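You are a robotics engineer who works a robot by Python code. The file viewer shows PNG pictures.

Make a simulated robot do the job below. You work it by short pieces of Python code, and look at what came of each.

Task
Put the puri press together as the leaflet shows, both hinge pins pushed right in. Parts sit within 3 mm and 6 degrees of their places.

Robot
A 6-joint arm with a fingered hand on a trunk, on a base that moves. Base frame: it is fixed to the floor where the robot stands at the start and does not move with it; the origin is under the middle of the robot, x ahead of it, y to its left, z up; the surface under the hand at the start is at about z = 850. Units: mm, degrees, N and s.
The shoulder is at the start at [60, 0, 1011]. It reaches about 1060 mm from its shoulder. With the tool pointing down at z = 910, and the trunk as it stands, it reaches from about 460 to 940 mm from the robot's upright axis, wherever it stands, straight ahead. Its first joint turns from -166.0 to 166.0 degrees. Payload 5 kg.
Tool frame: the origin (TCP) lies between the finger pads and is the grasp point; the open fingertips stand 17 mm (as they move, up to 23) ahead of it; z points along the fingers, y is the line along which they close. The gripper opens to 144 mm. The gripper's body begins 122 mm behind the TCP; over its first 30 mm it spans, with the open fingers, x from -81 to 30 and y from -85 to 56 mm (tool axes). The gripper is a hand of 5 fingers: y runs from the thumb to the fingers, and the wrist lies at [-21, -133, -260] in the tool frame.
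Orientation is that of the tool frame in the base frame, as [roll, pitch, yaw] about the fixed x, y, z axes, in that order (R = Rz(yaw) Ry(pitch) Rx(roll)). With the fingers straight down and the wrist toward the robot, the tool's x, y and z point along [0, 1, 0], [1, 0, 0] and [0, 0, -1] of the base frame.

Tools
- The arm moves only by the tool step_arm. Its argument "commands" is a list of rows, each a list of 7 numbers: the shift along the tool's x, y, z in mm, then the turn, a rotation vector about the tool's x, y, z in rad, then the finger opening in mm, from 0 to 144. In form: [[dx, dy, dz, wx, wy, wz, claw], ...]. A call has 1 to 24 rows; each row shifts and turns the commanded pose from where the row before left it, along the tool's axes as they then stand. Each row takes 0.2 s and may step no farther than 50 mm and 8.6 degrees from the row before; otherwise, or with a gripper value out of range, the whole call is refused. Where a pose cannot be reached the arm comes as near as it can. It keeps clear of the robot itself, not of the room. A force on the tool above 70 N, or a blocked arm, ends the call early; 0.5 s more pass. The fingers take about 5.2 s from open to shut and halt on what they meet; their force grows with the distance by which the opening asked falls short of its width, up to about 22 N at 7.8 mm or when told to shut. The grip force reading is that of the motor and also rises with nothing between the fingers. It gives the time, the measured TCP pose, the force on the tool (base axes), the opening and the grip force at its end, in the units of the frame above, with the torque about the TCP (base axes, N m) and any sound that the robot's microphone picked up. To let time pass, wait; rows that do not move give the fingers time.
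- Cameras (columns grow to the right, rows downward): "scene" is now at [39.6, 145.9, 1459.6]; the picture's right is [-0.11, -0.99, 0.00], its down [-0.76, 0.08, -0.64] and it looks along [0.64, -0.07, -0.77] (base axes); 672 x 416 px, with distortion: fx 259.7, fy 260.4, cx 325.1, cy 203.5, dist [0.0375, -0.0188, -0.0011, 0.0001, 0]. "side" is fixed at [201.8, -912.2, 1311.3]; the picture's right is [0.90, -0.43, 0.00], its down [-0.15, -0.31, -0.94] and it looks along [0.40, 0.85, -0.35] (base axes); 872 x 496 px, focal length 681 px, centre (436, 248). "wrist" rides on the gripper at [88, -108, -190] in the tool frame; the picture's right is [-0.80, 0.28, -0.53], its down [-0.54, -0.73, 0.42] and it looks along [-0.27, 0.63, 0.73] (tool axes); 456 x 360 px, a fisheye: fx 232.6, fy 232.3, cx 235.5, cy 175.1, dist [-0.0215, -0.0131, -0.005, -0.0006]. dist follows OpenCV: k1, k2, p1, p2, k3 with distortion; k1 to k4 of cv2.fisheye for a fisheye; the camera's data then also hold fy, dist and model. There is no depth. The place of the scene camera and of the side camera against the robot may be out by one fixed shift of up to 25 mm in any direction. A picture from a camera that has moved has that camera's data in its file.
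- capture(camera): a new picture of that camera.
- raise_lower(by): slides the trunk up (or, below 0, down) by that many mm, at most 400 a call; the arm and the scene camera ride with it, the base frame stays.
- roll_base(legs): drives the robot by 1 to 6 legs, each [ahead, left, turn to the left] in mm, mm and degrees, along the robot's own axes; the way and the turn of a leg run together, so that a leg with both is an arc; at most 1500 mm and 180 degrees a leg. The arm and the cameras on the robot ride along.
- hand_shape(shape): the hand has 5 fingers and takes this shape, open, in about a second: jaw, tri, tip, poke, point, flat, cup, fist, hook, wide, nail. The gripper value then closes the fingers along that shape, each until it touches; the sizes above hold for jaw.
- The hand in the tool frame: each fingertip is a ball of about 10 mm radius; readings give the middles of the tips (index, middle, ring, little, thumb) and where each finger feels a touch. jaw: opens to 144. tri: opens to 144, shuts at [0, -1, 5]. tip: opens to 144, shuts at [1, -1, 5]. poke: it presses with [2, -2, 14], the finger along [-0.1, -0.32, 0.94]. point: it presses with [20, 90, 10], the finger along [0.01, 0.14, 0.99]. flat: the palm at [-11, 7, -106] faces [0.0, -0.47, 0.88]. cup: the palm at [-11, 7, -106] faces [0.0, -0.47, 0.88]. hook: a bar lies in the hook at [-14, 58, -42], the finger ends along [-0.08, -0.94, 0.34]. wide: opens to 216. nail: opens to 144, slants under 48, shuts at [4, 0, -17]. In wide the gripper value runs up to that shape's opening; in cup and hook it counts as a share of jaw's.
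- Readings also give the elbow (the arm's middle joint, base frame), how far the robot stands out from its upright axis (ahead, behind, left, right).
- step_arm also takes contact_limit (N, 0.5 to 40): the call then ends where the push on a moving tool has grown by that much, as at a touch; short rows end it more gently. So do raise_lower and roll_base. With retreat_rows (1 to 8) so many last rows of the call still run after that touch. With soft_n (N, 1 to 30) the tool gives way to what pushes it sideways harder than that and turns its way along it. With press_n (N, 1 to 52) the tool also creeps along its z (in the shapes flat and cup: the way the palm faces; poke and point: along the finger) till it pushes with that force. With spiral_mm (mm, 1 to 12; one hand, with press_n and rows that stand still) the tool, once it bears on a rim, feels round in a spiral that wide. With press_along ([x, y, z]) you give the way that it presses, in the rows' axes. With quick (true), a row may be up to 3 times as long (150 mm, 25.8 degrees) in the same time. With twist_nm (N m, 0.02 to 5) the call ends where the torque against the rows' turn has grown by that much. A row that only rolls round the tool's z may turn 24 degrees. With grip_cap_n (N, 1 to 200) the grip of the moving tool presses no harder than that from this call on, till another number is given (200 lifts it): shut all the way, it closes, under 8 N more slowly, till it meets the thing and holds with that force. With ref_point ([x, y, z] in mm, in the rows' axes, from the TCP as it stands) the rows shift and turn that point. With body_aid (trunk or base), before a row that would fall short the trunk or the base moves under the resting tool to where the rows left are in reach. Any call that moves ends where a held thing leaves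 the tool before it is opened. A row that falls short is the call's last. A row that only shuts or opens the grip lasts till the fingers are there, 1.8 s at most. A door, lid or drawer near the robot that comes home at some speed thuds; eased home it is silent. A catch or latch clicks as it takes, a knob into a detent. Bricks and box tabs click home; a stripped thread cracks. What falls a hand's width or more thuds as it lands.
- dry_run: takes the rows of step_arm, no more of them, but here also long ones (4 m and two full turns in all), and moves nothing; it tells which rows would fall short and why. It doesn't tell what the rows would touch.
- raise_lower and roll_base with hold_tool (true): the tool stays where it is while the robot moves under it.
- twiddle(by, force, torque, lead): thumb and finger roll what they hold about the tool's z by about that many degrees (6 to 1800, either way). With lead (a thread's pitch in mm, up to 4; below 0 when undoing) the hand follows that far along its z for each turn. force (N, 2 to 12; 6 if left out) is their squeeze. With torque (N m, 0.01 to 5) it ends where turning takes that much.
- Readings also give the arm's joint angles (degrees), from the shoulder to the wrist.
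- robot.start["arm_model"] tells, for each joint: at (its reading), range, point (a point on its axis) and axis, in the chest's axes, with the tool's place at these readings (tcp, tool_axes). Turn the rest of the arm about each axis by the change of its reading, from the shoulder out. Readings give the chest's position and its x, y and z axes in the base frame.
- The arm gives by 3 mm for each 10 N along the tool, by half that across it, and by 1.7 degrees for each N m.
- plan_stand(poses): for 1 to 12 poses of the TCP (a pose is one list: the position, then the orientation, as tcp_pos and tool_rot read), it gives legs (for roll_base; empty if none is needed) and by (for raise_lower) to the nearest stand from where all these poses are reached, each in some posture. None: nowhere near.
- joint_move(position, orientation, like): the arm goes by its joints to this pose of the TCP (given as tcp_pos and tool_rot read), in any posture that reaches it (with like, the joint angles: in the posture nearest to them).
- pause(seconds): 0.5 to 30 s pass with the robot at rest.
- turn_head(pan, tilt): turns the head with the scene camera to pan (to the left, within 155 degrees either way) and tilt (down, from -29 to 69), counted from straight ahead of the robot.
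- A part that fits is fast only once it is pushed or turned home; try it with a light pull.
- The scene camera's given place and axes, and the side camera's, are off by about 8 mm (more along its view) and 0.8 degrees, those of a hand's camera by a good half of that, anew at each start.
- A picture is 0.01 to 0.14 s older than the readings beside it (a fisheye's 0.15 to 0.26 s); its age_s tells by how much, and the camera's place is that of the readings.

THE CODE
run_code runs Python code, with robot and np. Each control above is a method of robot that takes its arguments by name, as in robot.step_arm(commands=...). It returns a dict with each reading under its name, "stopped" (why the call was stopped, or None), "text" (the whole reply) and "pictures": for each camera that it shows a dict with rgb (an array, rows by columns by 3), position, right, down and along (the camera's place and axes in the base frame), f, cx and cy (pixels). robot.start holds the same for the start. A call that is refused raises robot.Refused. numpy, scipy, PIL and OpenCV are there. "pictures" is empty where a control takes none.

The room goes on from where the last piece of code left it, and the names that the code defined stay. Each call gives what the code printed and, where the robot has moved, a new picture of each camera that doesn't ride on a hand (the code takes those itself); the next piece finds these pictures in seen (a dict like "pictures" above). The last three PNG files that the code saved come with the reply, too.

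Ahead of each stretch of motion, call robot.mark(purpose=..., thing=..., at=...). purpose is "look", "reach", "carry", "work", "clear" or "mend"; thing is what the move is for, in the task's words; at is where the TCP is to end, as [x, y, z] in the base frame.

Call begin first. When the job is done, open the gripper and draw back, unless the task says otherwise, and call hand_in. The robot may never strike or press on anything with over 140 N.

Request:
begin()

```text
The code runs in /workdir/runs/start0.
time: 0.0
tcp_pos: [538.3, 39.2, 1141.9]
tool_rot: [-180.0, 0.0, 90.0]
ft_force: [0.2, 0.6, -0.5]
moment: [-0.02, -0.01, 0.01]
grip_width: 144.1
grip_force: 0.1
shape: jaw
fingertips: [[9.5, 80.4, 4.7], [-15.8, 81.6, 6.2], [-39.1, 83.0, -0.2], [-61.0, 80.0, -26.0], [-0.7, -82.3, 3.5]]
joint angles: [-2.8, -17.0, 0.0, 106.5, -19.0, 62.7, -13.4]
elbow: [-3.2, -3.5, 1362.7]
trunk travel left (down, up): [-420.0, 170.0]
robot x, y, heading: [0.1, 2.4, 0.4]
stands out: [645.0, 319.0, 319.0, 319.0]
chest position: [0.8, 1.2, 1010.5]
chest axes: [[1.0, 0.0, -0.0004], [0.0, 1.0, -0.0005], [0.0004, 0.0005, 1.0]]
head pan, tilt: [-6.1, 50.2]
at 0 s; pictures: scene, side
```

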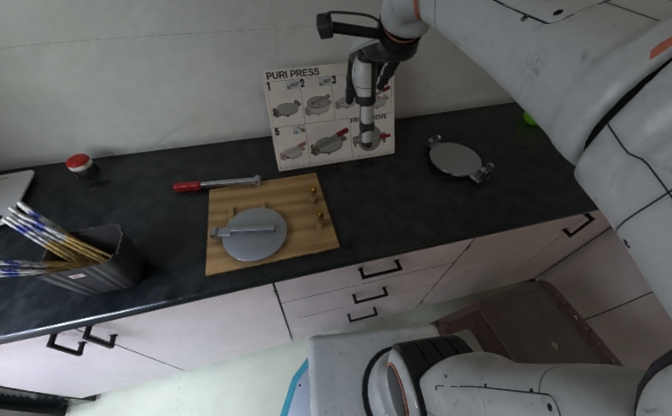

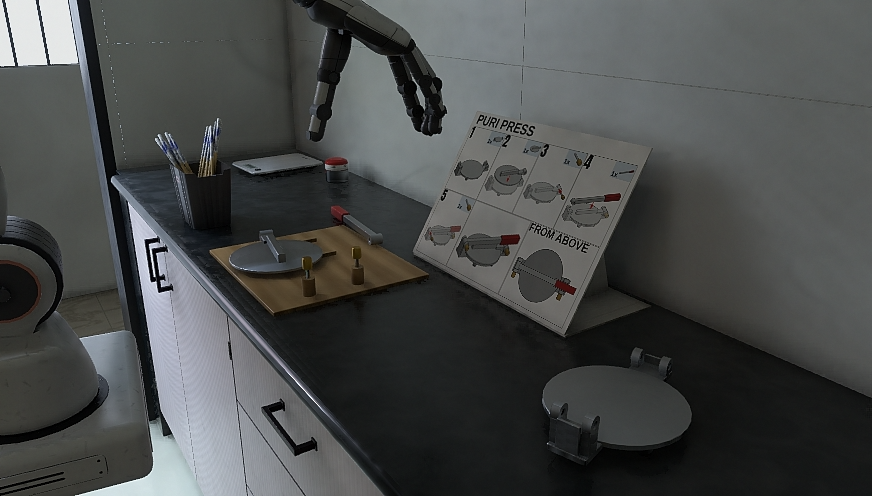

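```python
from PIL import Image
import cv2, json
print(robot.start.keys())
print(robot.start['arm_model'])
P=robot.start['pictures']
for k,v in P.items():
    print(k,{a:b for a,b in v.items() if a!='rgb'}, v['rgb'].shape)
def crop(pic,box,s,name):
    im=Image.fromarray(pic['rgb'] if isinstance(pic,dict) else pic).crop(box)
    im=im.resize((int(im.width*s),int(im.height*s)),Image.BICUBIC); im.save(name)
crop(P['side'],(400,100,680,350),4,'a.png')
crop(P['side'],(200,190,440,330),5,'b.png')
w=robot.capture(camera='wrist')
print({a:b for a,b in w['pictures']['wrist'].items() if a!='rgb'})
crop(w['pictures']['wrist'],(0,0,456,360),2.5,'c.png')
```

```text
dict_keys(['stopped', 'text', 'time', 'tcp_pos', 'tool_rot', 'ft_force', 'moment', 'grip_width', 'grip_force', 'shape', 'fingertips', 'joint angles', 'elbow', 'trunk travel left (down, up)', 'robot x, y, heading', 'stands out', 'chest position', 'chest axes', 'head pan, tilt', 'pictures', 'arm_model'])
{'at': [-2.83, -17.01, 0.0, 106.54, -19.04, 62.65, -13.42], 'range': [[-164.0, 164.0], [-84.0, 118.0], [0.0, 0.0], [2.0, 147.0], [-164.0, 164.0], [-164.0, 164.0], [-172.0, 172.0]], 'point': [[59.7, -0.4, -171.4], [59.6, -0.5, 0.3], [28.6, -2.0, 101.7], [-6.5, -3.9, 349.9], [124.3, 2.6, 390.2], [402.9, 16.3, 392.6], [445.1, 16.3, 336.7]], 'axis': [[0.0004, 0.0005, -1.0], [-0.0493, 0.9988, 0.0004], [0.0, 0.0, 0.0], [-0.0493, 0.9988, 0.0004], [0.9987, 0.0493, 0.0086], [0.4616, 0.8425, -0.2778], [0.6022, 0.0005, -0.7983]], 'slides': [False, False, False, False, False, False, False], 'tcp': [536.4, 37.8, 132.5], 'tool_axes': [[-0.0001, 1.0, 0.0005], [1.0, 0.0001, 0.0005], [0.0005, 0.0005, -1.0]]}
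scene {'position': array([  39.6,  145.9, 1459.6]), 'right': array([-1.060e-01, -9.944e-01,  5.000e-04]), 'down': array([-0.7637,  0.0811, -0.6405]), 'along': array([ 0.6368, -0.0683, -0.768 ]), 'f': 259.7, 'cx': 325.1, 'cy': 203.5, 'fy': 260.4, 'dist': array([ 0.0375, -0.0188, -0.0011,  0.0001,  0.    ]), 'model': 'radial', 'age_s': 0.035} (416, 672, 3)
wrist {'position': array([ 430.6,  124.5, 1333. ]), 'right': array([ 0.2837, -0.7955,  0.5354]), 'down': array([-0.7262, -0.5429, -0.4218]), 'along': array([ 0.6262, -0.2692, -0.7317]), 'f': 232.6, 'cx': 235.5, 'cy': 175.1, 'fy': 232.3, 'dist': array([-0.0215, -0.0131, -0.005 , -0.0006]), 'model': 'fisheye', 'age_s': 0.197} (360, 456, 3)
side {'position': array([ 201.8, -912.2, 1311.3]), 'right': array([ 0.9028, -0.43  ,  0.    ]), 'down': array([-0.1486, -0.312 , -0.9384]), 'along': array([ 0.4035,  0.8472, -0.3456]), 'f': 681.4, 'cx': 436.0, 'cy': 248.0, 'age_s': 0.08} (496, 872, 3)
{'position': array([ 430.6,  124.5, 1333. ]), 'right': array([ 0.2837, -0.7955,  0.5354]), 'down': array([-0.7262, -0.5429, -0.4218]), 'along': array([ 0.6262, -0.2692, -0.7317]), 'f': 232.6, 'cx': 235.5, 'cy': 175.1, 'fy': 232.3, 'dist': array([-0.0215, -0.0131, -0.005 , -0.0006]), 'model': 'fisheye', 'age_s': 0.197}
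at 0 s; pictures: a.png, b.png, c.png
```

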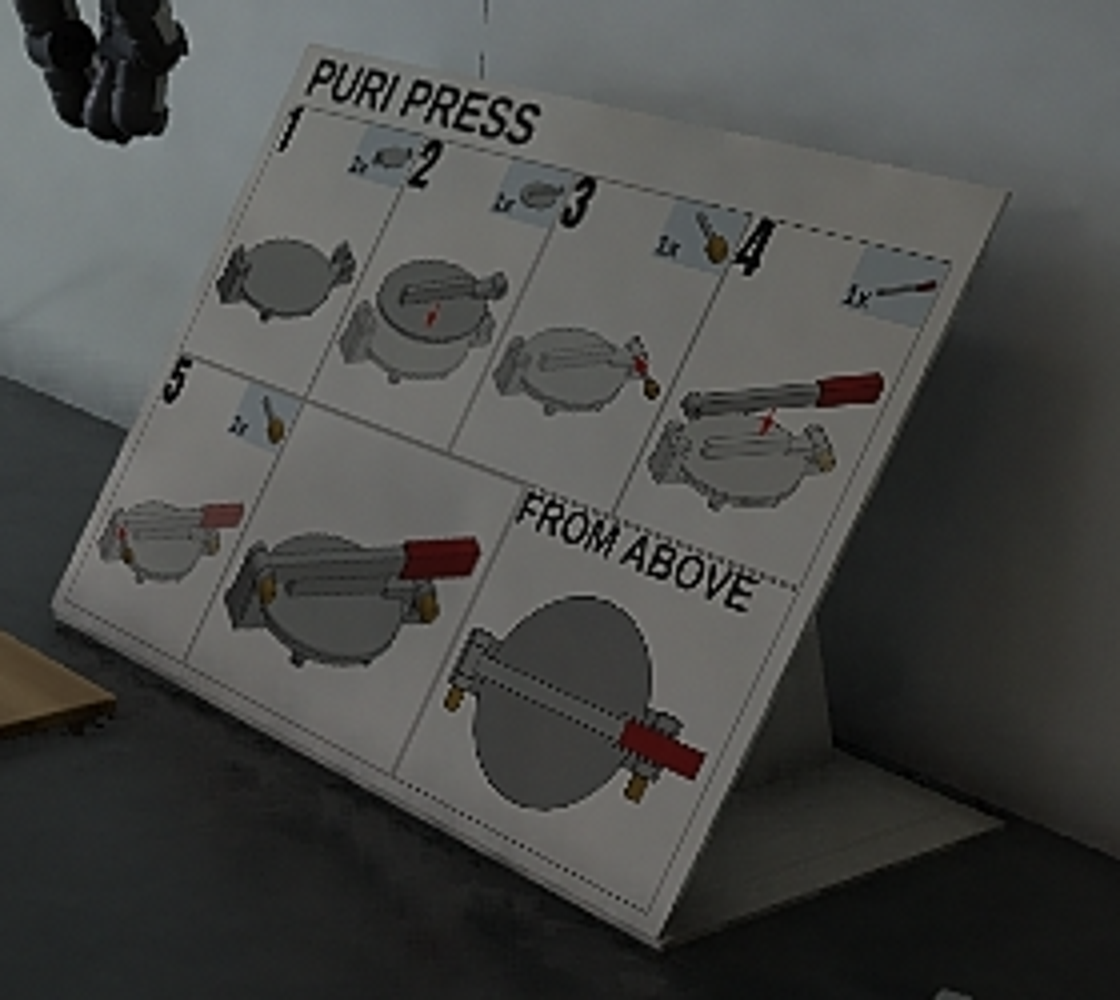

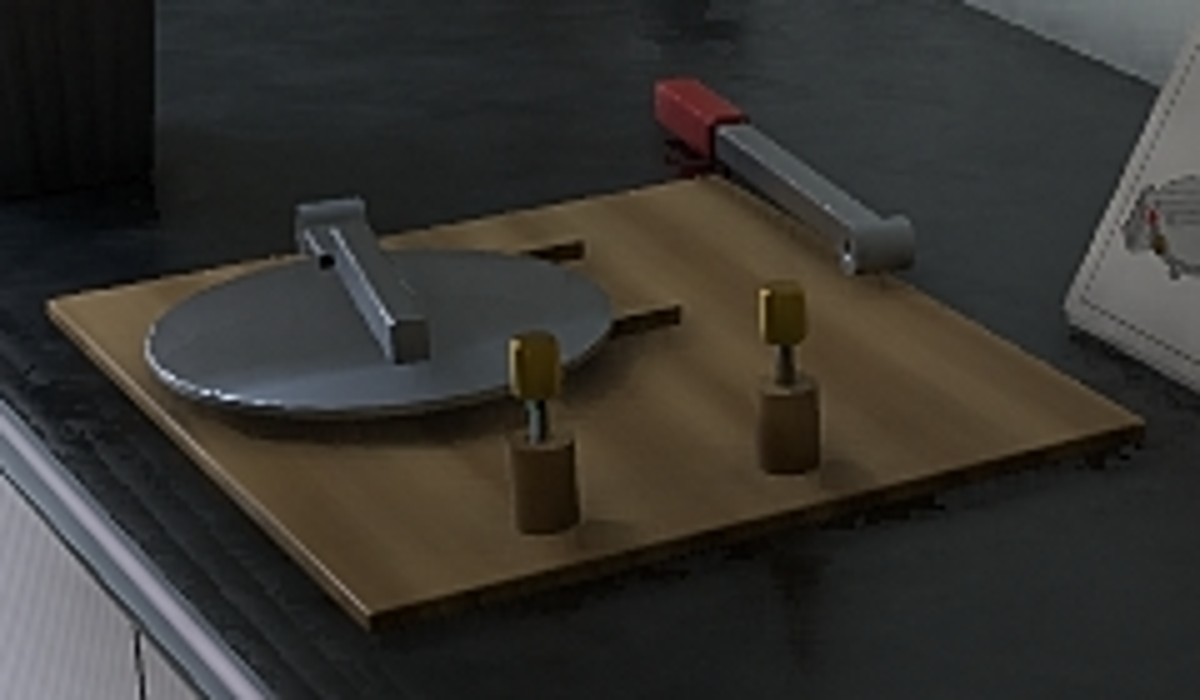

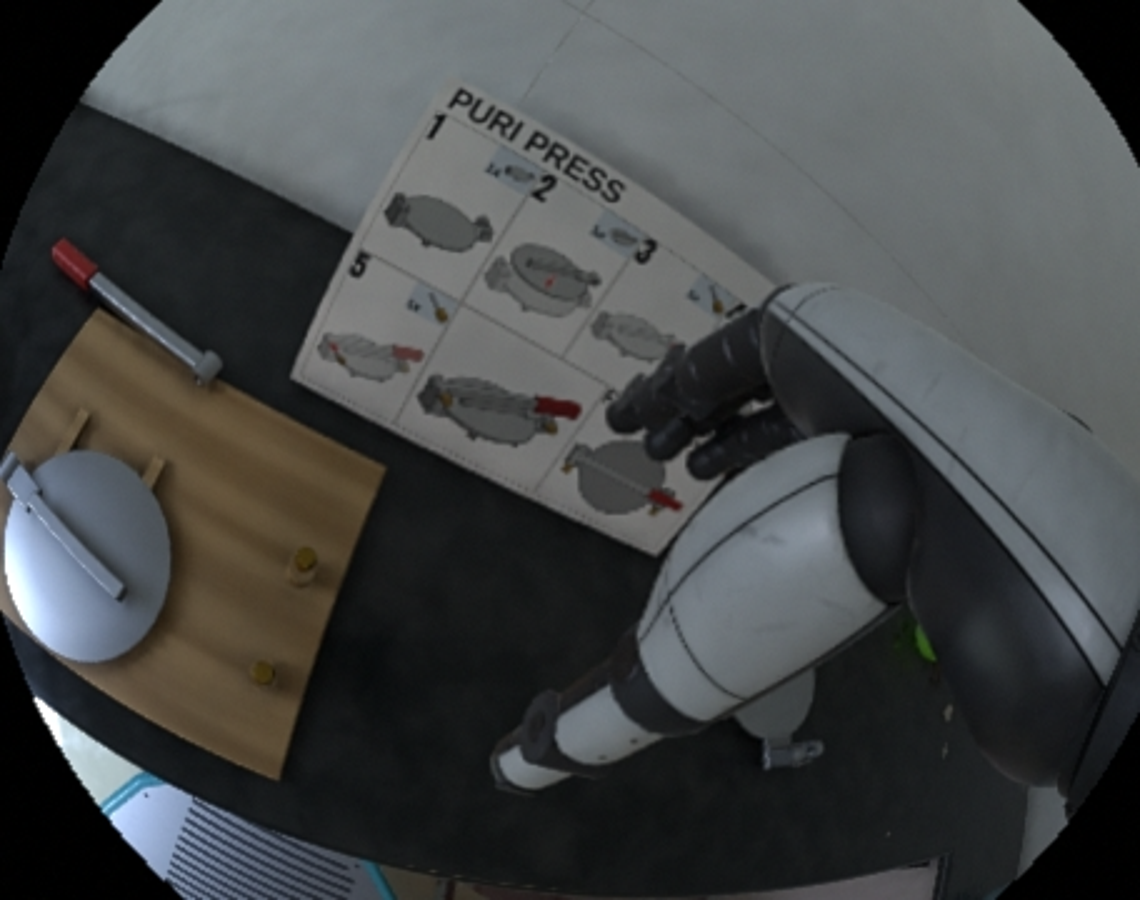

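```python
def gam(a,g=0.6):
    return (255*(a/255.)**g).astype(np.uint8)
crop(gam(P['side']['rgb']),(520,330,720,480),6,'a.png')
crop(gam(P['scene']['rgb']),(410,120,510,200),10,'b.png')
src=np.float32([[476,111],[653,147],[565,336],[413,252]])
dst=np.float32([[0,0],[1400,0],[1400,1000],[0,1000]])
H=cv2.getPerspectiveTransform(src,dst)
Image.fromarray(gam(cv2.warpPerspective(P['side']['rgb'],H,(1400,1000),flags=cv2.INTER_CUBIC))).save('c.png')
```

```text
at 0 s; pictures: a.png, b.png, c.png
```

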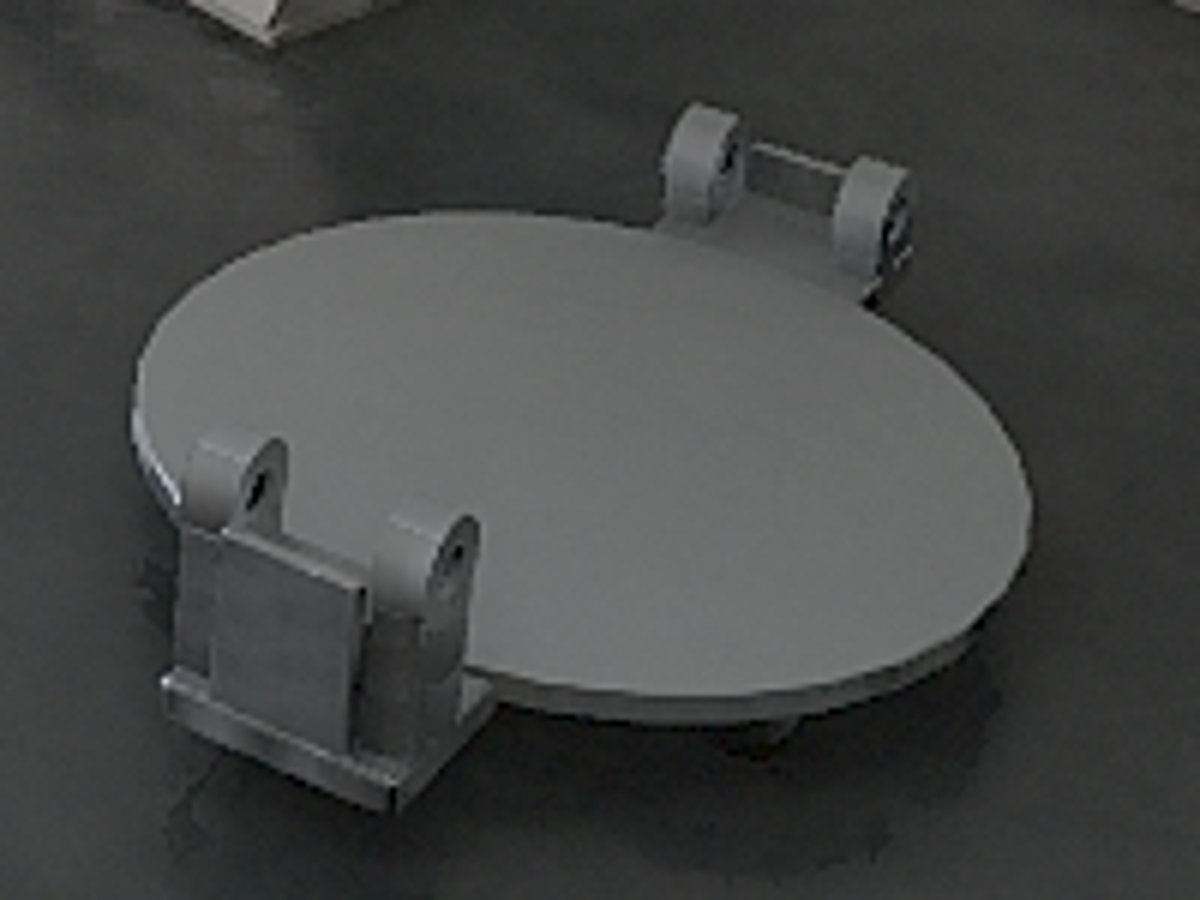

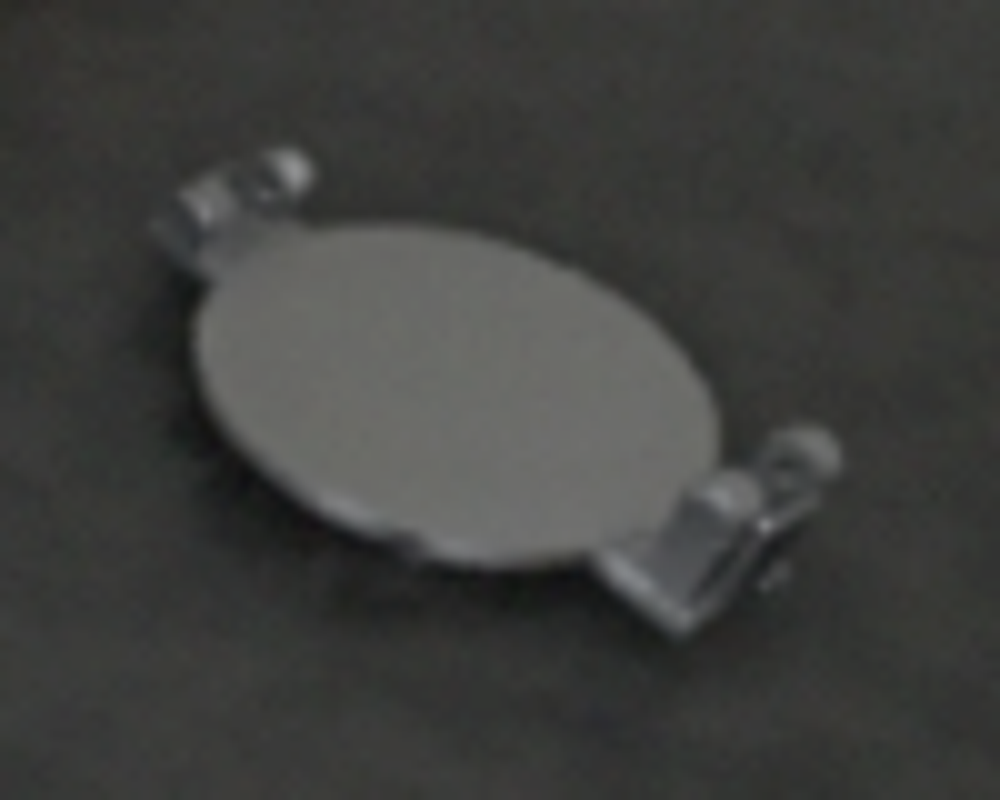

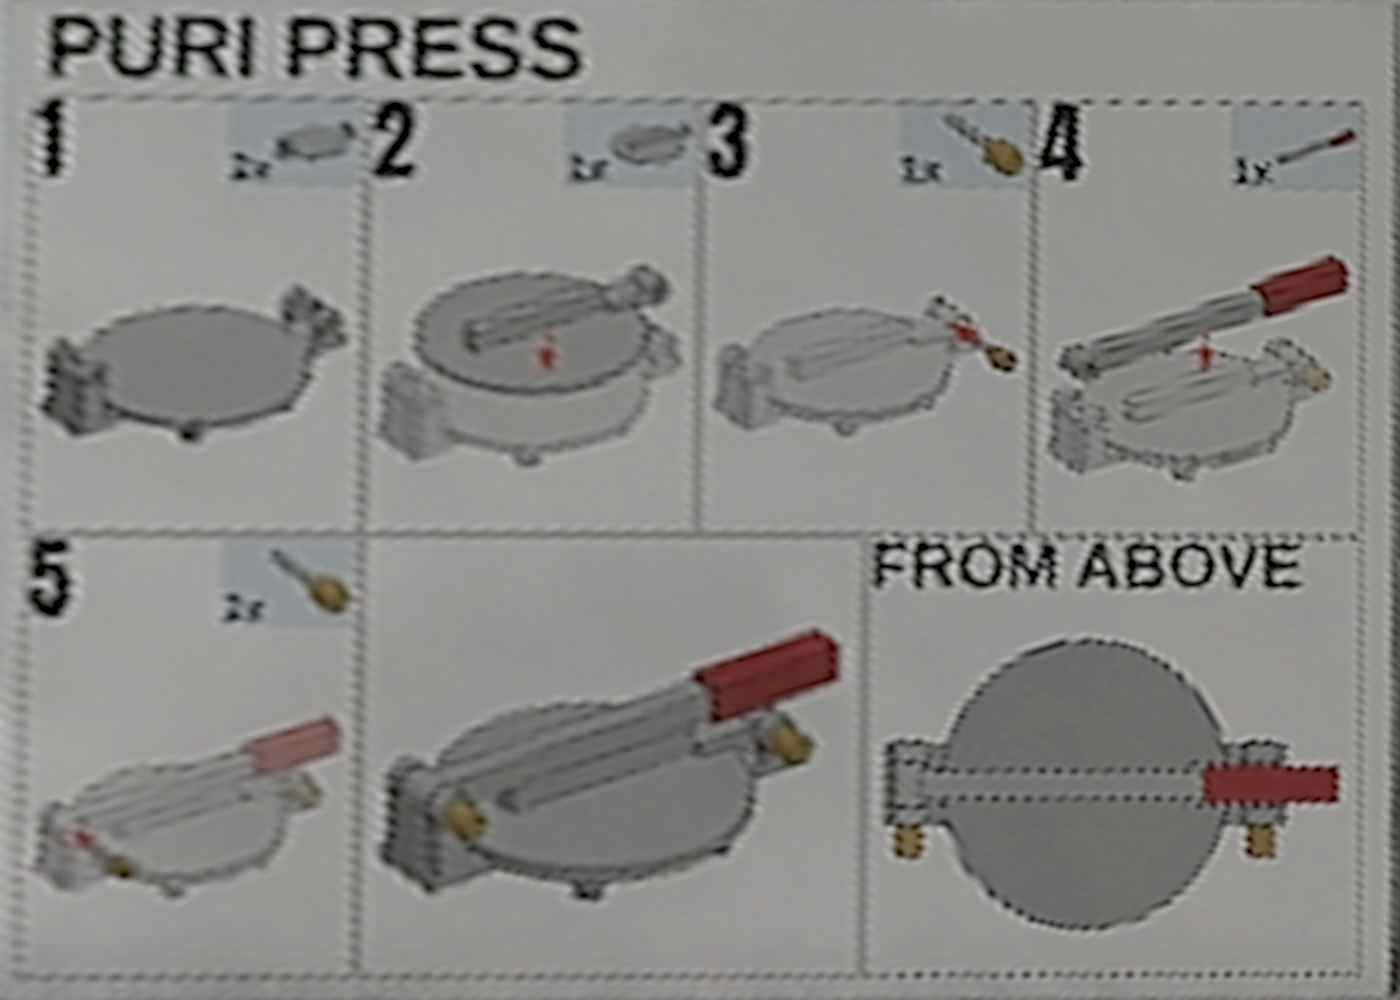

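```python
from scipy.spatial.transform import Rotation as Rot, Slerp
from scipy.optimize import least_squares
np.set_printoptions(precision=2,suppress=True,linewidth=160)
def camR(c):
    M=np.array([c['right'],c['down'],c['along']],float).T
    U,_,Vt=np.linalg.svd(M); return U@Vt
def Kmat(c): return np.array([[c['f'],0,c['cx']],[0,c.get('fy',c['f']),c['cy']],[0,0,1.]])
def projc(c,q):
    m=c.get('model'); x=q[:,0]/q[:,2]; y=q[:,1]/q[:,2]
    if m=='fisheye':
        r=np.hypot(q[:,0],q[:,1])+1e-12; th=np.arctan2(r,q[:,2]); k=c['dist']
        td=th*(1+k[0]*th**2+k[1]*th**4+k[2]*th**6+k[3]*th**8); x=td*q[:,0]/r; y=td*q[:,1]/r
    elif m=='radial':
        k1,k2,p1,p2,k3=c['dist']; r2=x*x+y*y; g=1+k1*r2+k2*r2**2+k3*r2**3
        x,y=x*g+2*p1*x*y+p2*(r2+2*x*x), y*g+p1*(r2+2*y*y)+2*p2*x*y
    return np.c_[c['f']*x+c['cx'],c.get('fy',c['f'])*y+c['cy']]
def proj(c,X):
    X=np.atleast_2d(np.array(X,float)); return projc(c,(X-c['position'])@camR(c))
def ray(c,uv):
    uv=np.array(uv,float).reshape(1,1,2); m=c.get('model')
    if m=='fisheye': p=cv2.fisheye.undistortPoints(uv,Kmat(c),np.array(c['dist'],float))[0,0]
    elif m=='radial': p=cv2.undistortPoints(uv,Kmat(c),np.array(c['dist'],float))[0,0]
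    else: p=(uv[0,0]-[c['cx'],c['cy']])/c['f']
    d=camR(c)@np.r_[p,1]; return d/np.linalg.norm(d)
def onz(c,uv,z):
    d=ray(c,uv); return c['position']+d*(z-c['position'][2])/d[2]
def tri(obs):
    A=np.zeros((3,3));b=np.zeros(3)
    for c,uv in obs:
        d=ray(c,uv);M=np.eye(3)-np.outer(d,d);A+=M;b+=M@c['position']
    X=np.linalg.solve(A,b); return X,[proj(c,X)[0]-uv for c,uv in obs]
from PIL import ImageDraw
def grid(pic,box,s,name,g=0.6,step=10,pts=None,lines=None):
    a=gam(pic['rgb'],g); im=Image.fromarray(a).crop(box); im=im.resize((int(im.width*s),int(im.height*s)),Image.BICUBIC)
    d=ImageDraw.Draw(im)
    f=lambda u,v:((u+.5-box[0])*s,(v+.5-box[1])*s)
    for u in range((box[0]//step+1)*step,box[2],step):
        x=f(u,0)[0]; d.line([x,0,x,8],fill='yellow'); d.text((x+2,8),str(u),fill='yellow')
    for v in range((box[1]//step+1)*step,box[3],step):
        y=f(0,v)[1]; d.line([0,y,8,y],fill='yellow'); d.text((10,y-5),str(v),fill='yellow')
    if pts is not None:
        for p in pts:
            x,y=f(*p); d.ellipse([x-2,y-2,x+2,y+2],fill='red')
    if lines is not None:
        for L in lines: d.line([f(*p) for p in L],fill=(0,255,0))
    if name: im.save(name)
    return im
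S0,C0,W0=P['side'],P['scene'],P['wrist']
grid(C0,(160,160,350,285),7,'a.png')
grid(W0,(0,85,170,325),5,'b.png')
grid(S0,(200,195,440,325),6,'c.png')
for n,uv in dict(e1=(0,337),e2=(275,281),e3=(590,208),w1=(0,170),w2=(265,137),w3=(515,102),green=(530,123)).items(): print(n,onz(C0,uv,850))
print('base',onz(C0,(455.5,159),870),onz(S0,(616.5,405),870))
```

```text
e1 [249.56 819.77 850.  ]
e2 [313.6  239.37 850.  ]
e3 [ 444.09 -685.3   850.  ]
w1 [ 804.32 1164.62  850.  ]
w2 [900.82 287.05 850.  ]
w3 [1033.89 -803.08  850.  ]
green [ 875.06 -772.03  850.  ]
base [ 677.17 -369.6   870.  ] [ 679.72 -392.66  870.  ]
at 0 s; pictures: a.png, b.png, c.png
```

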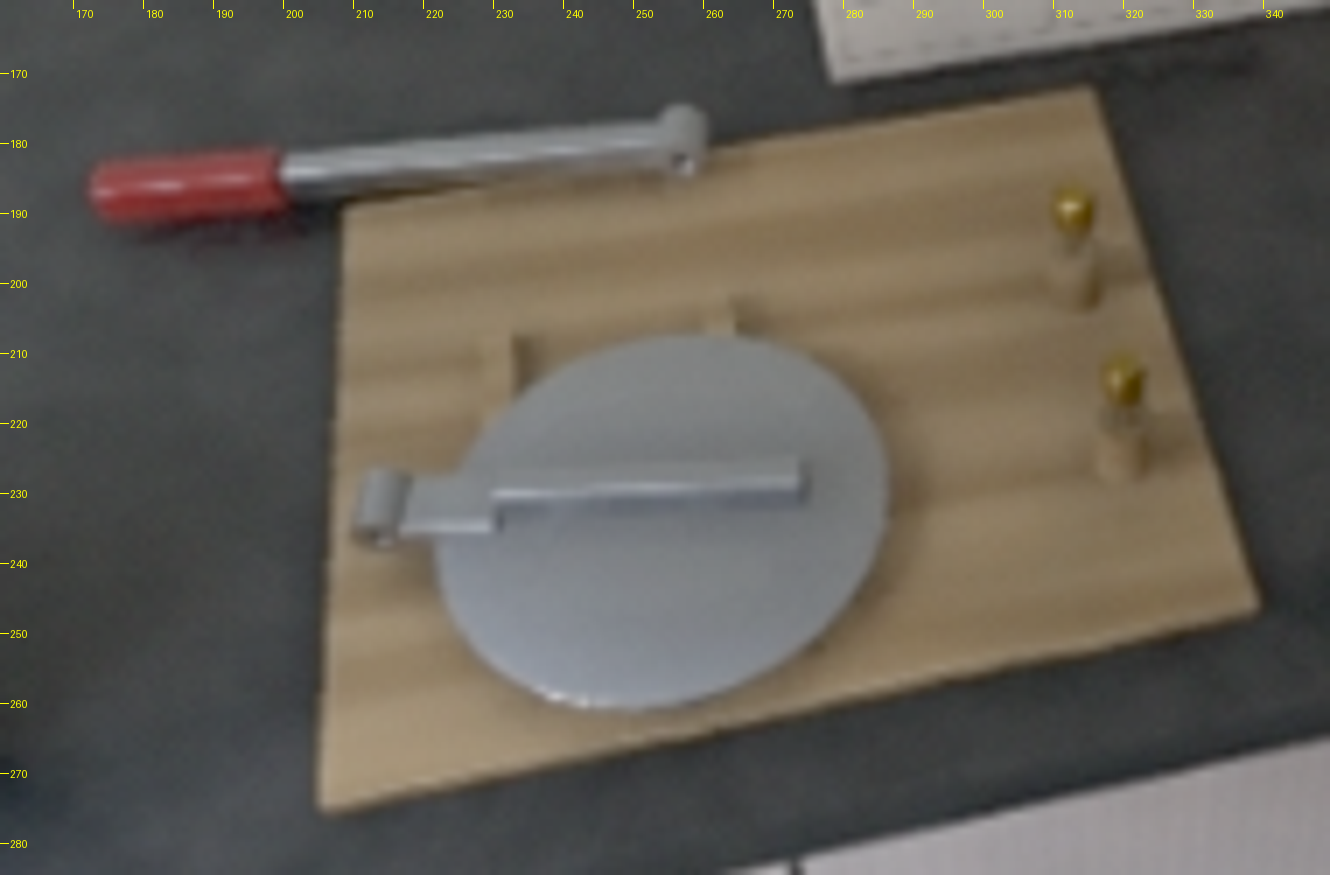

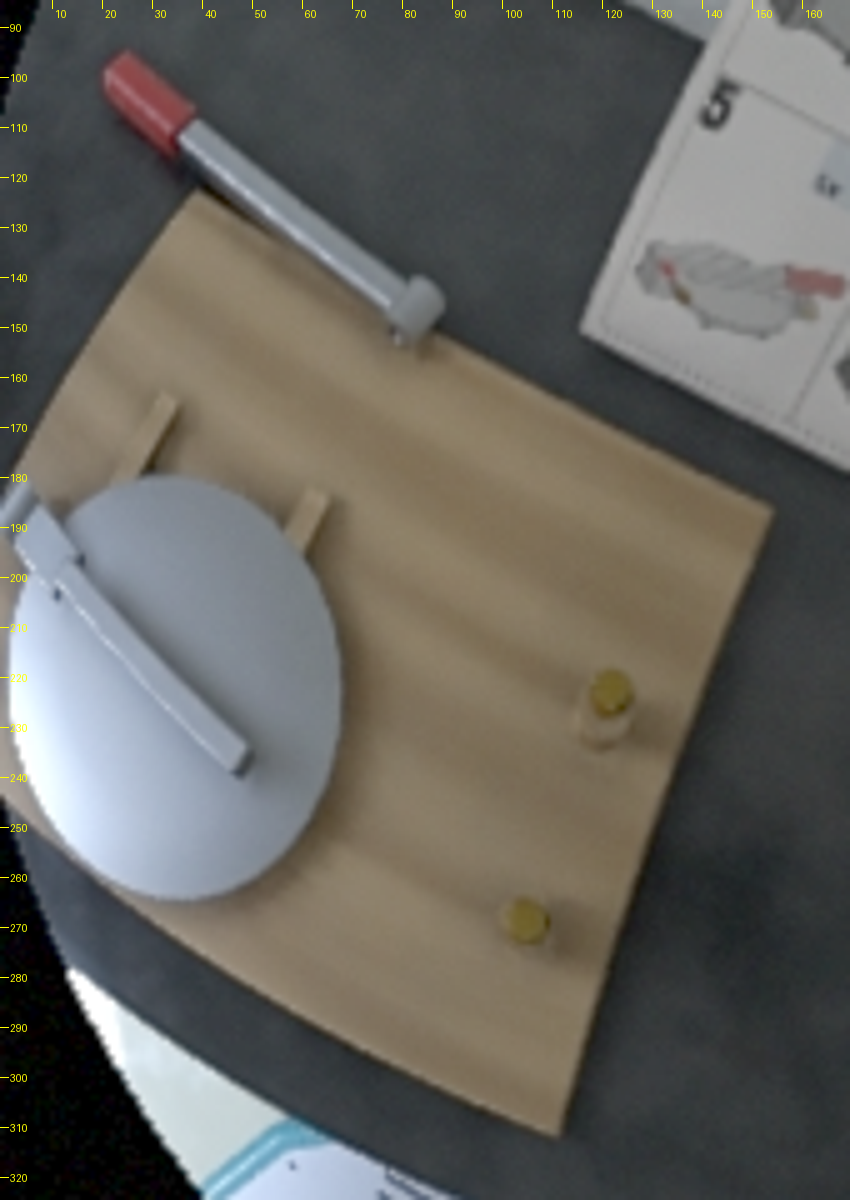

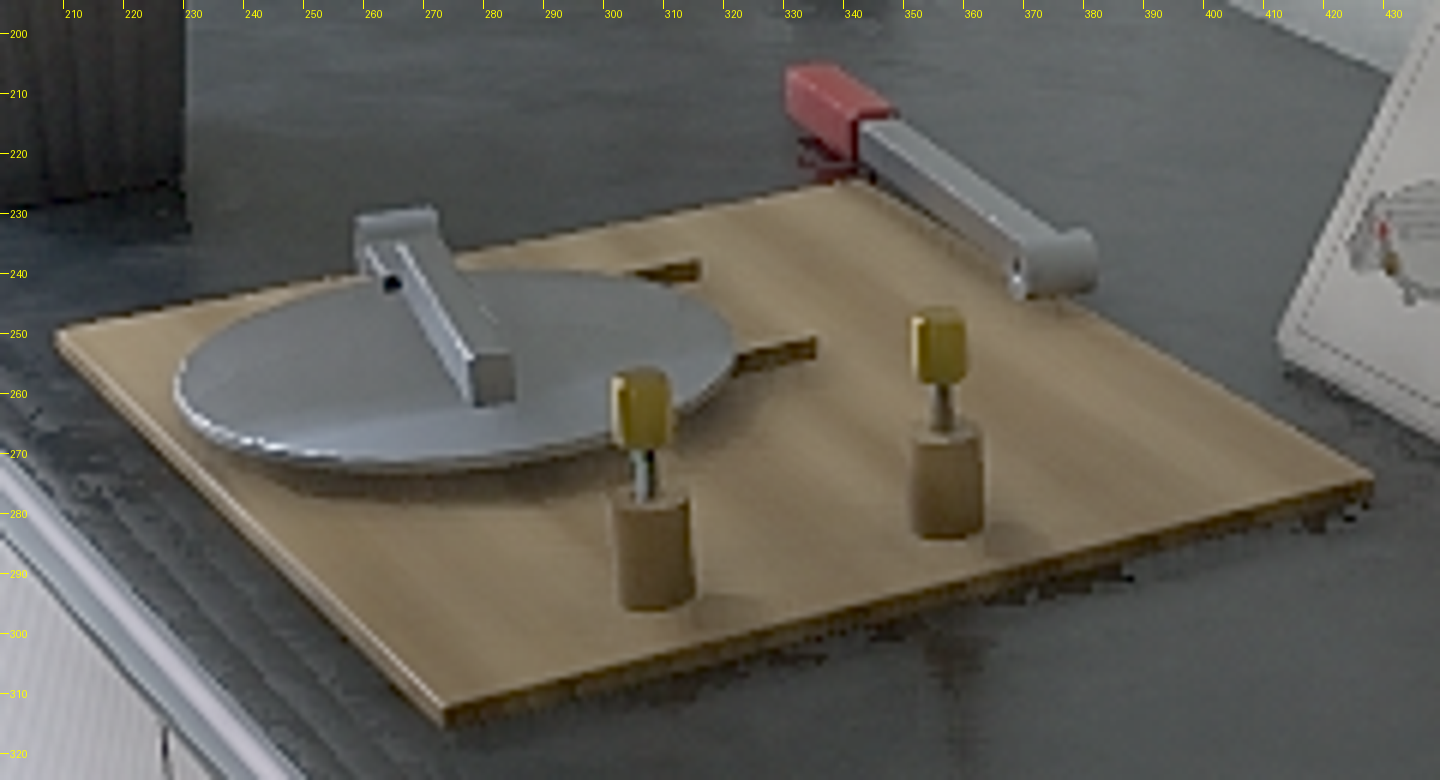

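```python
grid(C0,(250,50,510,195),5.5,'a.png',pts=proj(C0,np.array(robot.start['fingertips'])@Rot.from_euler('xyz',robot.start['tool_rot'],degrees=True).as_matrix().T+robot.start['tcp_pos']))
grid(W0,(150,20,350,330),4.5,'b.png',pts=proj(W0,np.array(robot.start['fingertips'])@Rot.from_euler('xyz',robot.start['tool_rot'],degrees=True).as_matrix().T+robot.start['tcp_pos']))
grid(S0,(290,70,670,350),4,'c.png',pts=proj(S0,np.array(robot.start['fingertips'])@Rot.from_euler('xyz',robot.start['tool_rot'],degrees=True).as_matrix().T+robot.start['tcp_pos']))
```

```text
at 0 s; pictures: a.png, b.png, c.png
```

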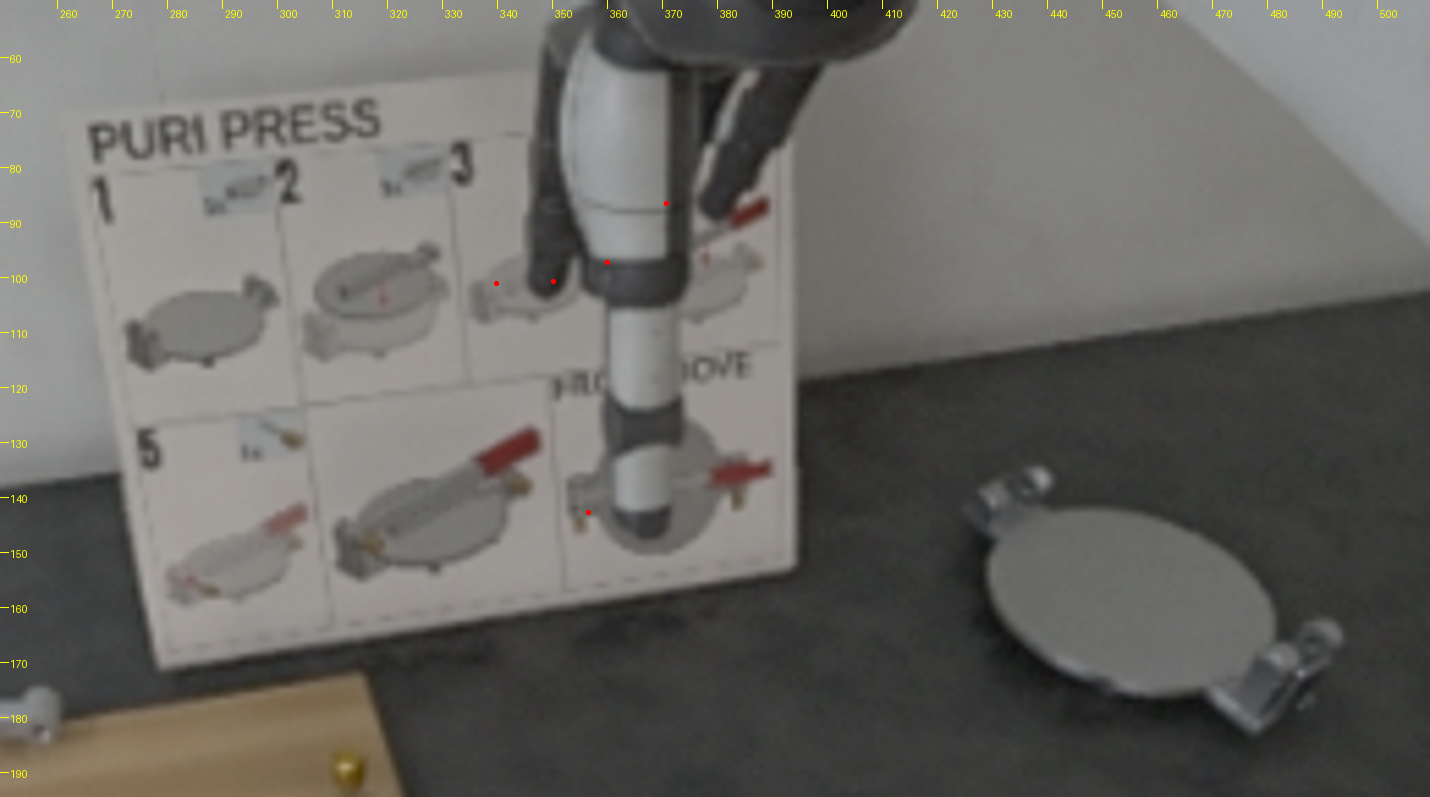

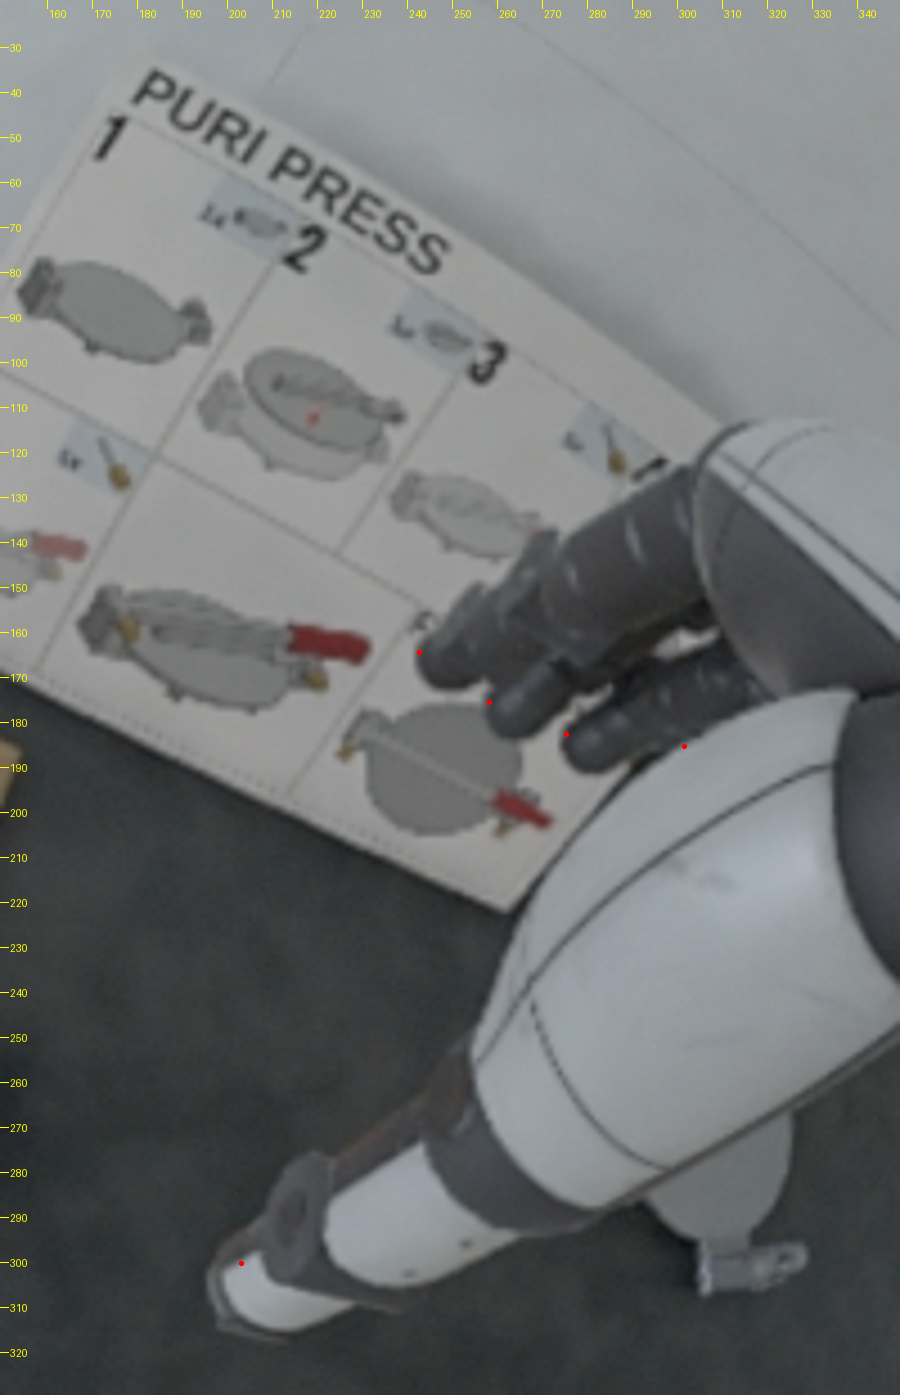

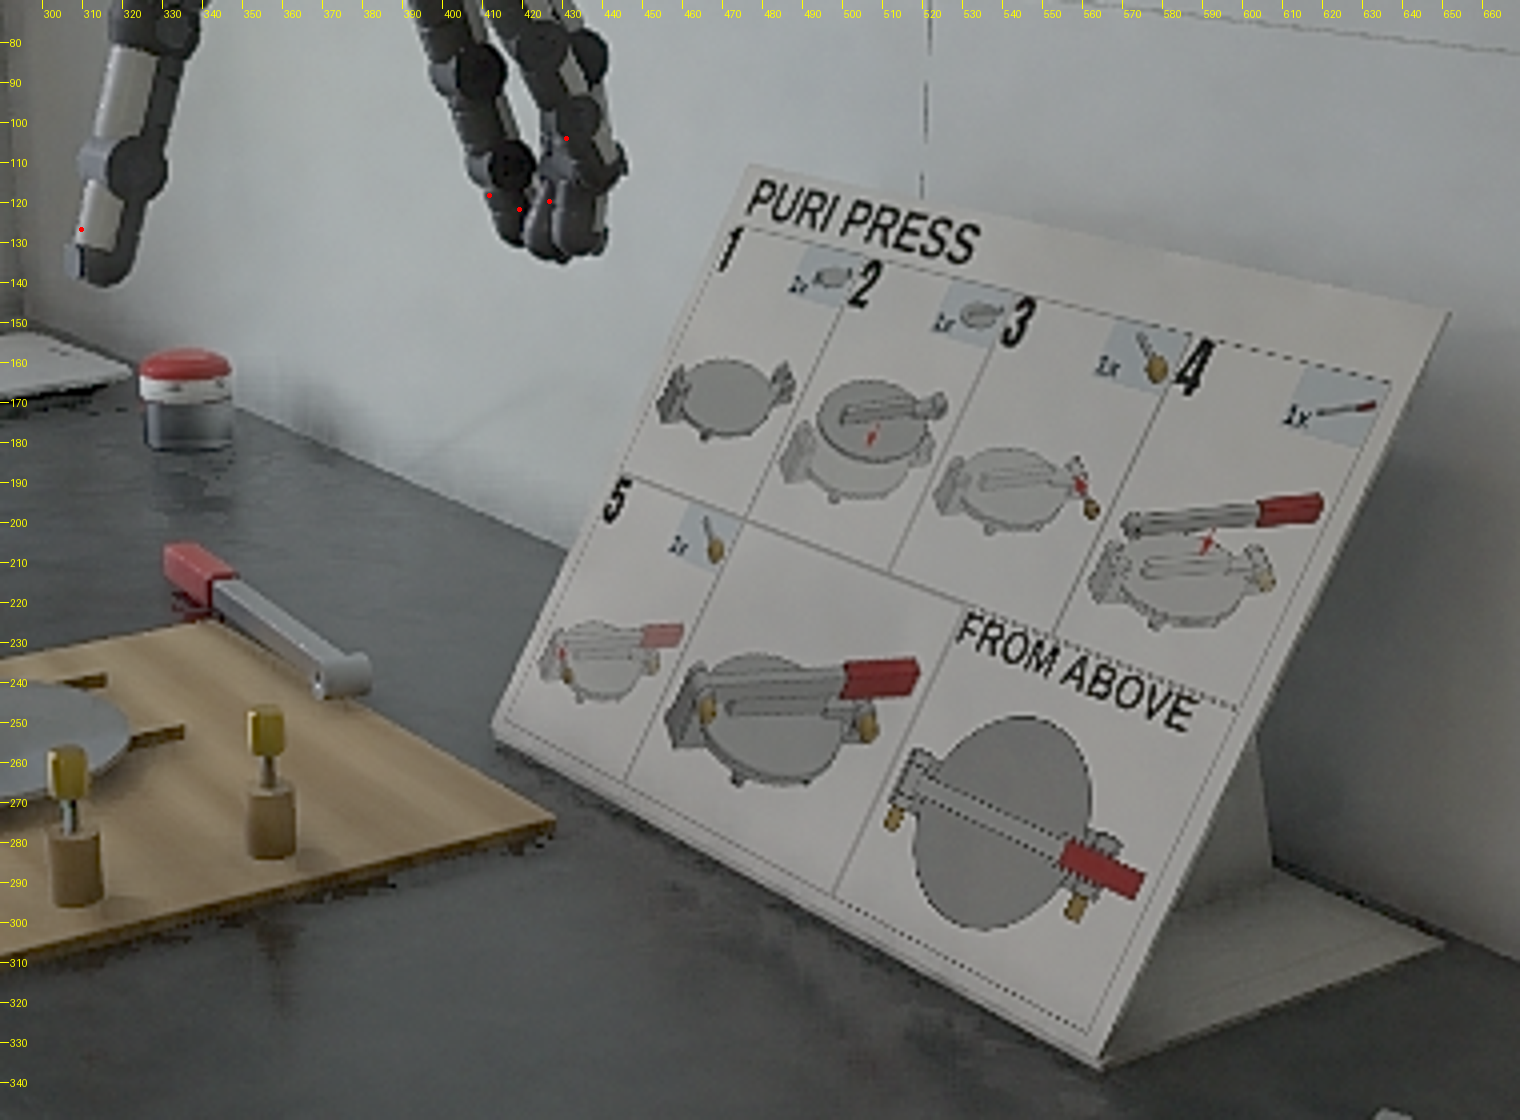

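```python
def Rof(r): return Rot.from_euler('xyz',r['tool_rot'],degrees=True).as_matrix()
def tipsW(r): return np.array(r['fingertips'])@Rof(r).T+r['tcp_pos']
VIEWS={'C0':('scene',C0),'W0':('wrist',W0),'S':('side',S0)}
OBS={
'C0':dict(FL=(208.8,189.1),FR=(315.9,171.8),NR=(339.5,245.9),NL=(204.9,275.2),pf=(312.8,189.2),pn=(319.8,213.5),BL=(278.4,171.4),rib=(273.8,226.8),lk=(213.9,231.9),vk=(257.1,179.2),
  BR=(394.4,152.6),x1=(304.4,123.7),x2=(334.6,119.5),i5=(302.6,129.1),fl=(355,144.8),fr=(383.7,140),tl=(481.7,170.4),tr=(489.3,165.7),ll=(429.9,139.9),lr=(437.5,137.1),t0_4=(366.2,143.1),t0_0=(349,99.9),t0_3=(380,86.4)),
'W0':dict(FL=(38.7,122.5),FR=(154.5,186.5),NR=(111.5,311.9),pf=(121.7,222.9),pn=(104.7,268.7),BL=(115.5,150.5),rib=(47.5,235.9),vk=(82.7,146.7),
  BR=(262.2,222.2),x1=(183.9,121.1),x2=(224.4,142.6),i5=(175.9,125.1),fl=(226.4,186.4),fr=(261.3,203.5),tl=(309,301.3),tr=(324,298.8),t0_0=(248.4,166.2),t0_1=(264.2,177.3),t0_2=(280.6,185.3),t0_4=(206.2,304.6)),
'S':dict(FL=(341.2,224.5),FR=(428.5,274),NR=(273.5,312.8),NL=(208.7,249.7),pf=(356,252.2),pn=(306.5,262.5),BL=(412.3,251.2),rib=(281.5,253.2),lk=(265.5,232.5),vk=(375.2,238.5),
  BR=(563.8,336),x1=(476.3,199.8),x2=(512,212.3),i5=(468.3,207),fl=(512.8,274.3),fr=(558.3,296.3),tl=(558.8,409.3),tr=(590.7,422.7),ll=(636.8,355.5),lr=(665.3,365.3),t0_4=(315,133.3),t0_0=(419.8,124.5),t0_1=(427.5,128),t0_2=(434.5,126.8))}
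KNOWN={f't0_{i}':(t,1.5) for i,t in enumerate(tipsW(robot.start))}
def corr(c,p):
    R=camR(c); R2=R@Rot.from_rotvec(np.radians(p[3:6])).as_matrix()
    d=dict(c); d['position']=c['position']+R@p[:3]; d['right'],d['down'],d['along']=R2.T; return d
PRI={'scene':[15]*3+[.8]*3,'side':[15]*3+[.8]*3,'wrist':[4]*3+[.5]*3}
def bundle(verbose=True):
    global CAL,PT
    names=sorted({n for o in OBS.values() for n in o}); groups=sorted({g for g,_ in VIEWS.values()})
    X0=[]
    for n in names:
        X0.append(KNOWN[n][0] if n in KNOWN else tri([(VIEWS[v][1],o[n]) for v,o in OBS.items() if n in o])[0])
    def un(x): return {g:x[6*i:6*i+6] for i,g in enumerate(groups)},dict(zip(names,x[6*len(groups):].reshape(-1,3)))
    def res(x):
        cal,pt=un(x); r=[]
        for v,o in OBS.items():
            g,c=VIEWS[v]; r.append(((proj(corr(c,cal[g]),[pt[n] for n in o])-np.array(list(o.values())))/0.5).ravel())
        for g in groups: r.append(cal[g]/PRI[g.split('_')[0]])
        for n in names:
            if n in KNOWN: r.append((pt[n]-KNOWN[n][0])/KNOWN[n][1])
        for a,b in [('FL','FR'),('FR','NR'),('NR','NL'),('pf','pn'),('BL','BR'),('tl','tr'),('ll','lr')]: r.append([(pt[a][2]-pt[b][2])/0.3])
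        return np.concatenate(r)
    s=least_squares(res,np.r_[np.zeros(6*len(groups)),np.ravel(X0)],loss='soft_l1',f_scale=2)
    CAL,PT=un(s.x)
    if verbose:
        print('cost',s.cost)
        for g in groups: print(g,CAL[g])
        for n in names: print(n,PT[n],{v:np.round(proj(corr(VIEWS[v][1],CAL[VIEWS[v][0]]),PT[n])[0]-o[n],1).tolist() for v,o in OBS.items() if n in o})
bundle()
```

```text
cost 44.92854195683974
scene [-19.04  -3.02  -5.    -0.63   0.12  -0.79]
side [-15.07  -8.28  14.2    0.23   0.24  -0.15]
wrist [-3.15 -1.14  2.63  0.28 -0.59 -0.47]
BL [694.37 253.75 851.73] {'C0': [-0.1, -0.8], 'W0': [0.2, -0.2], 'S': [-0.4, 0.8]}
BR [ 753.82 -165.    851.69] {'C0': [0.3, -0.3], 'W0': [-0.3, 0.1], 'S': [0.0, -0.2]}
FL [621.69 466.58 855.93] {'C0': [0.0, 0.6], 'W0': [-0.3, 0.1], 'S': [0.6, -0.2]}
FR [672.03 128.23 855.91] {'C0': [-0.1, 0.4], 'W0': [-0.1, 0.2], 'S': [0.3, -0.2]}
NL [336.62 424.51 855.83] {'C0': [0.1, -0.2], 'S': [-0.2, -0.2]}
NR [385.04  85.35 855.88] {'C0': [0.3, 0.3], 'W0': [0.0, -0.4], 'S': [-0.1, -0.0]}
fl [756.87 -15.41 893.64] {'C0': [0.0, -0.1], 'W0': [-0.3, 0.3], 'S': [0.2, -0.1]}
fr [ 772.37 -120.8   894.16] {'C0': [0.1, 0.1], 'W0': [-0.4, 0.3], 'S': [0.2, -0.2]}
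i5 [768.42 163.15 958.63] {'C0': [-0.2, 0.0], 'W0': [0.1, 0.2], 'S': [0.1, -0.1]}
lk [446.99 415.52 877.57] {'C0': [-0.0, -0.2], 'S': [-0.1, 0.1]}
ll [ 775.19 -293.76  878.55] {'C0': [-0.1, 0.6], 'S': [0.1, -0.0]}
lr [ 790.81 -328.91  878.52] {'C0': [0.2, 0.1], 'S': [0.0, -0.1]}
pf [543.76 145.06 912.04] {'C0': [0.2, 0.3], 'W0': [-0.0, 0.0], 'S': [0.1, -0.3]}
pn [454.33 132.24 912.06] {'C0': [0.2, 0.6], 'W0': [-0.0, -0.2], 'S': [0.1, -0.1]}
rib [440.95 256.73 888.22] {'C0': [0.1, 0.0], 'W0': [0.3, -0.3], 'S': [-0.3, 0.0]}
t0_0 [ 619.37   48.29 1137.51] {'C0': [-0.3, -0.1], 'W0': [0.1, 0.1], 'S': [-0.2, 0.2]}
t0_1 [ 620.65   23.   1136.43] {'W0': [-0.1, 0.1], 'S': [-0.0, -0.0]}
t0_2 [ 621.15   -0.09 1141.91] {'W0': [-0.0, -0.0], 'S': [0.0, -0.1]}
t0_3 [ 618.08  -21.98 1167.59] {'C0': [-0.1, -0.1]}
t0_4 [ 454.71   39.01 1138.2 ] {'C0': [-0.3, -0.4], 'W0': [0.1, 0.1], 'S': [0.1, 0.2]}
tl [ 587.01 -382.38  901.78] {'C0': [-0.6, -0.2], 'W0': [7.0, -0.2], 'S': [-0.3, 0.2]}
tr [ 603.05 -416.91  901.81] {'C0': [0.0, 0.3], 'W0': [-0.1, -0.1], 'S': [0.0, -0.0]}
vk [643.03 317.55 867.36] {'C0': [0.1, 0.2], 'W0': [-0.1, 0.0], 'S': [0.2, -0.1]}
x1 [779.28 154.42 972.49] {'C0': [0.3, -0.4], 'W0': [0.0, -0.3], 'S': [-0.2, 0.3]}
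x2 [793.93  54.77 974.59] {'C0': [0.0, -0.7], 'W0': [-0.0, 0.0], 'S': [-0.2, 0.3]}
at 0 s; pictures: none, as the robot has not moved
```

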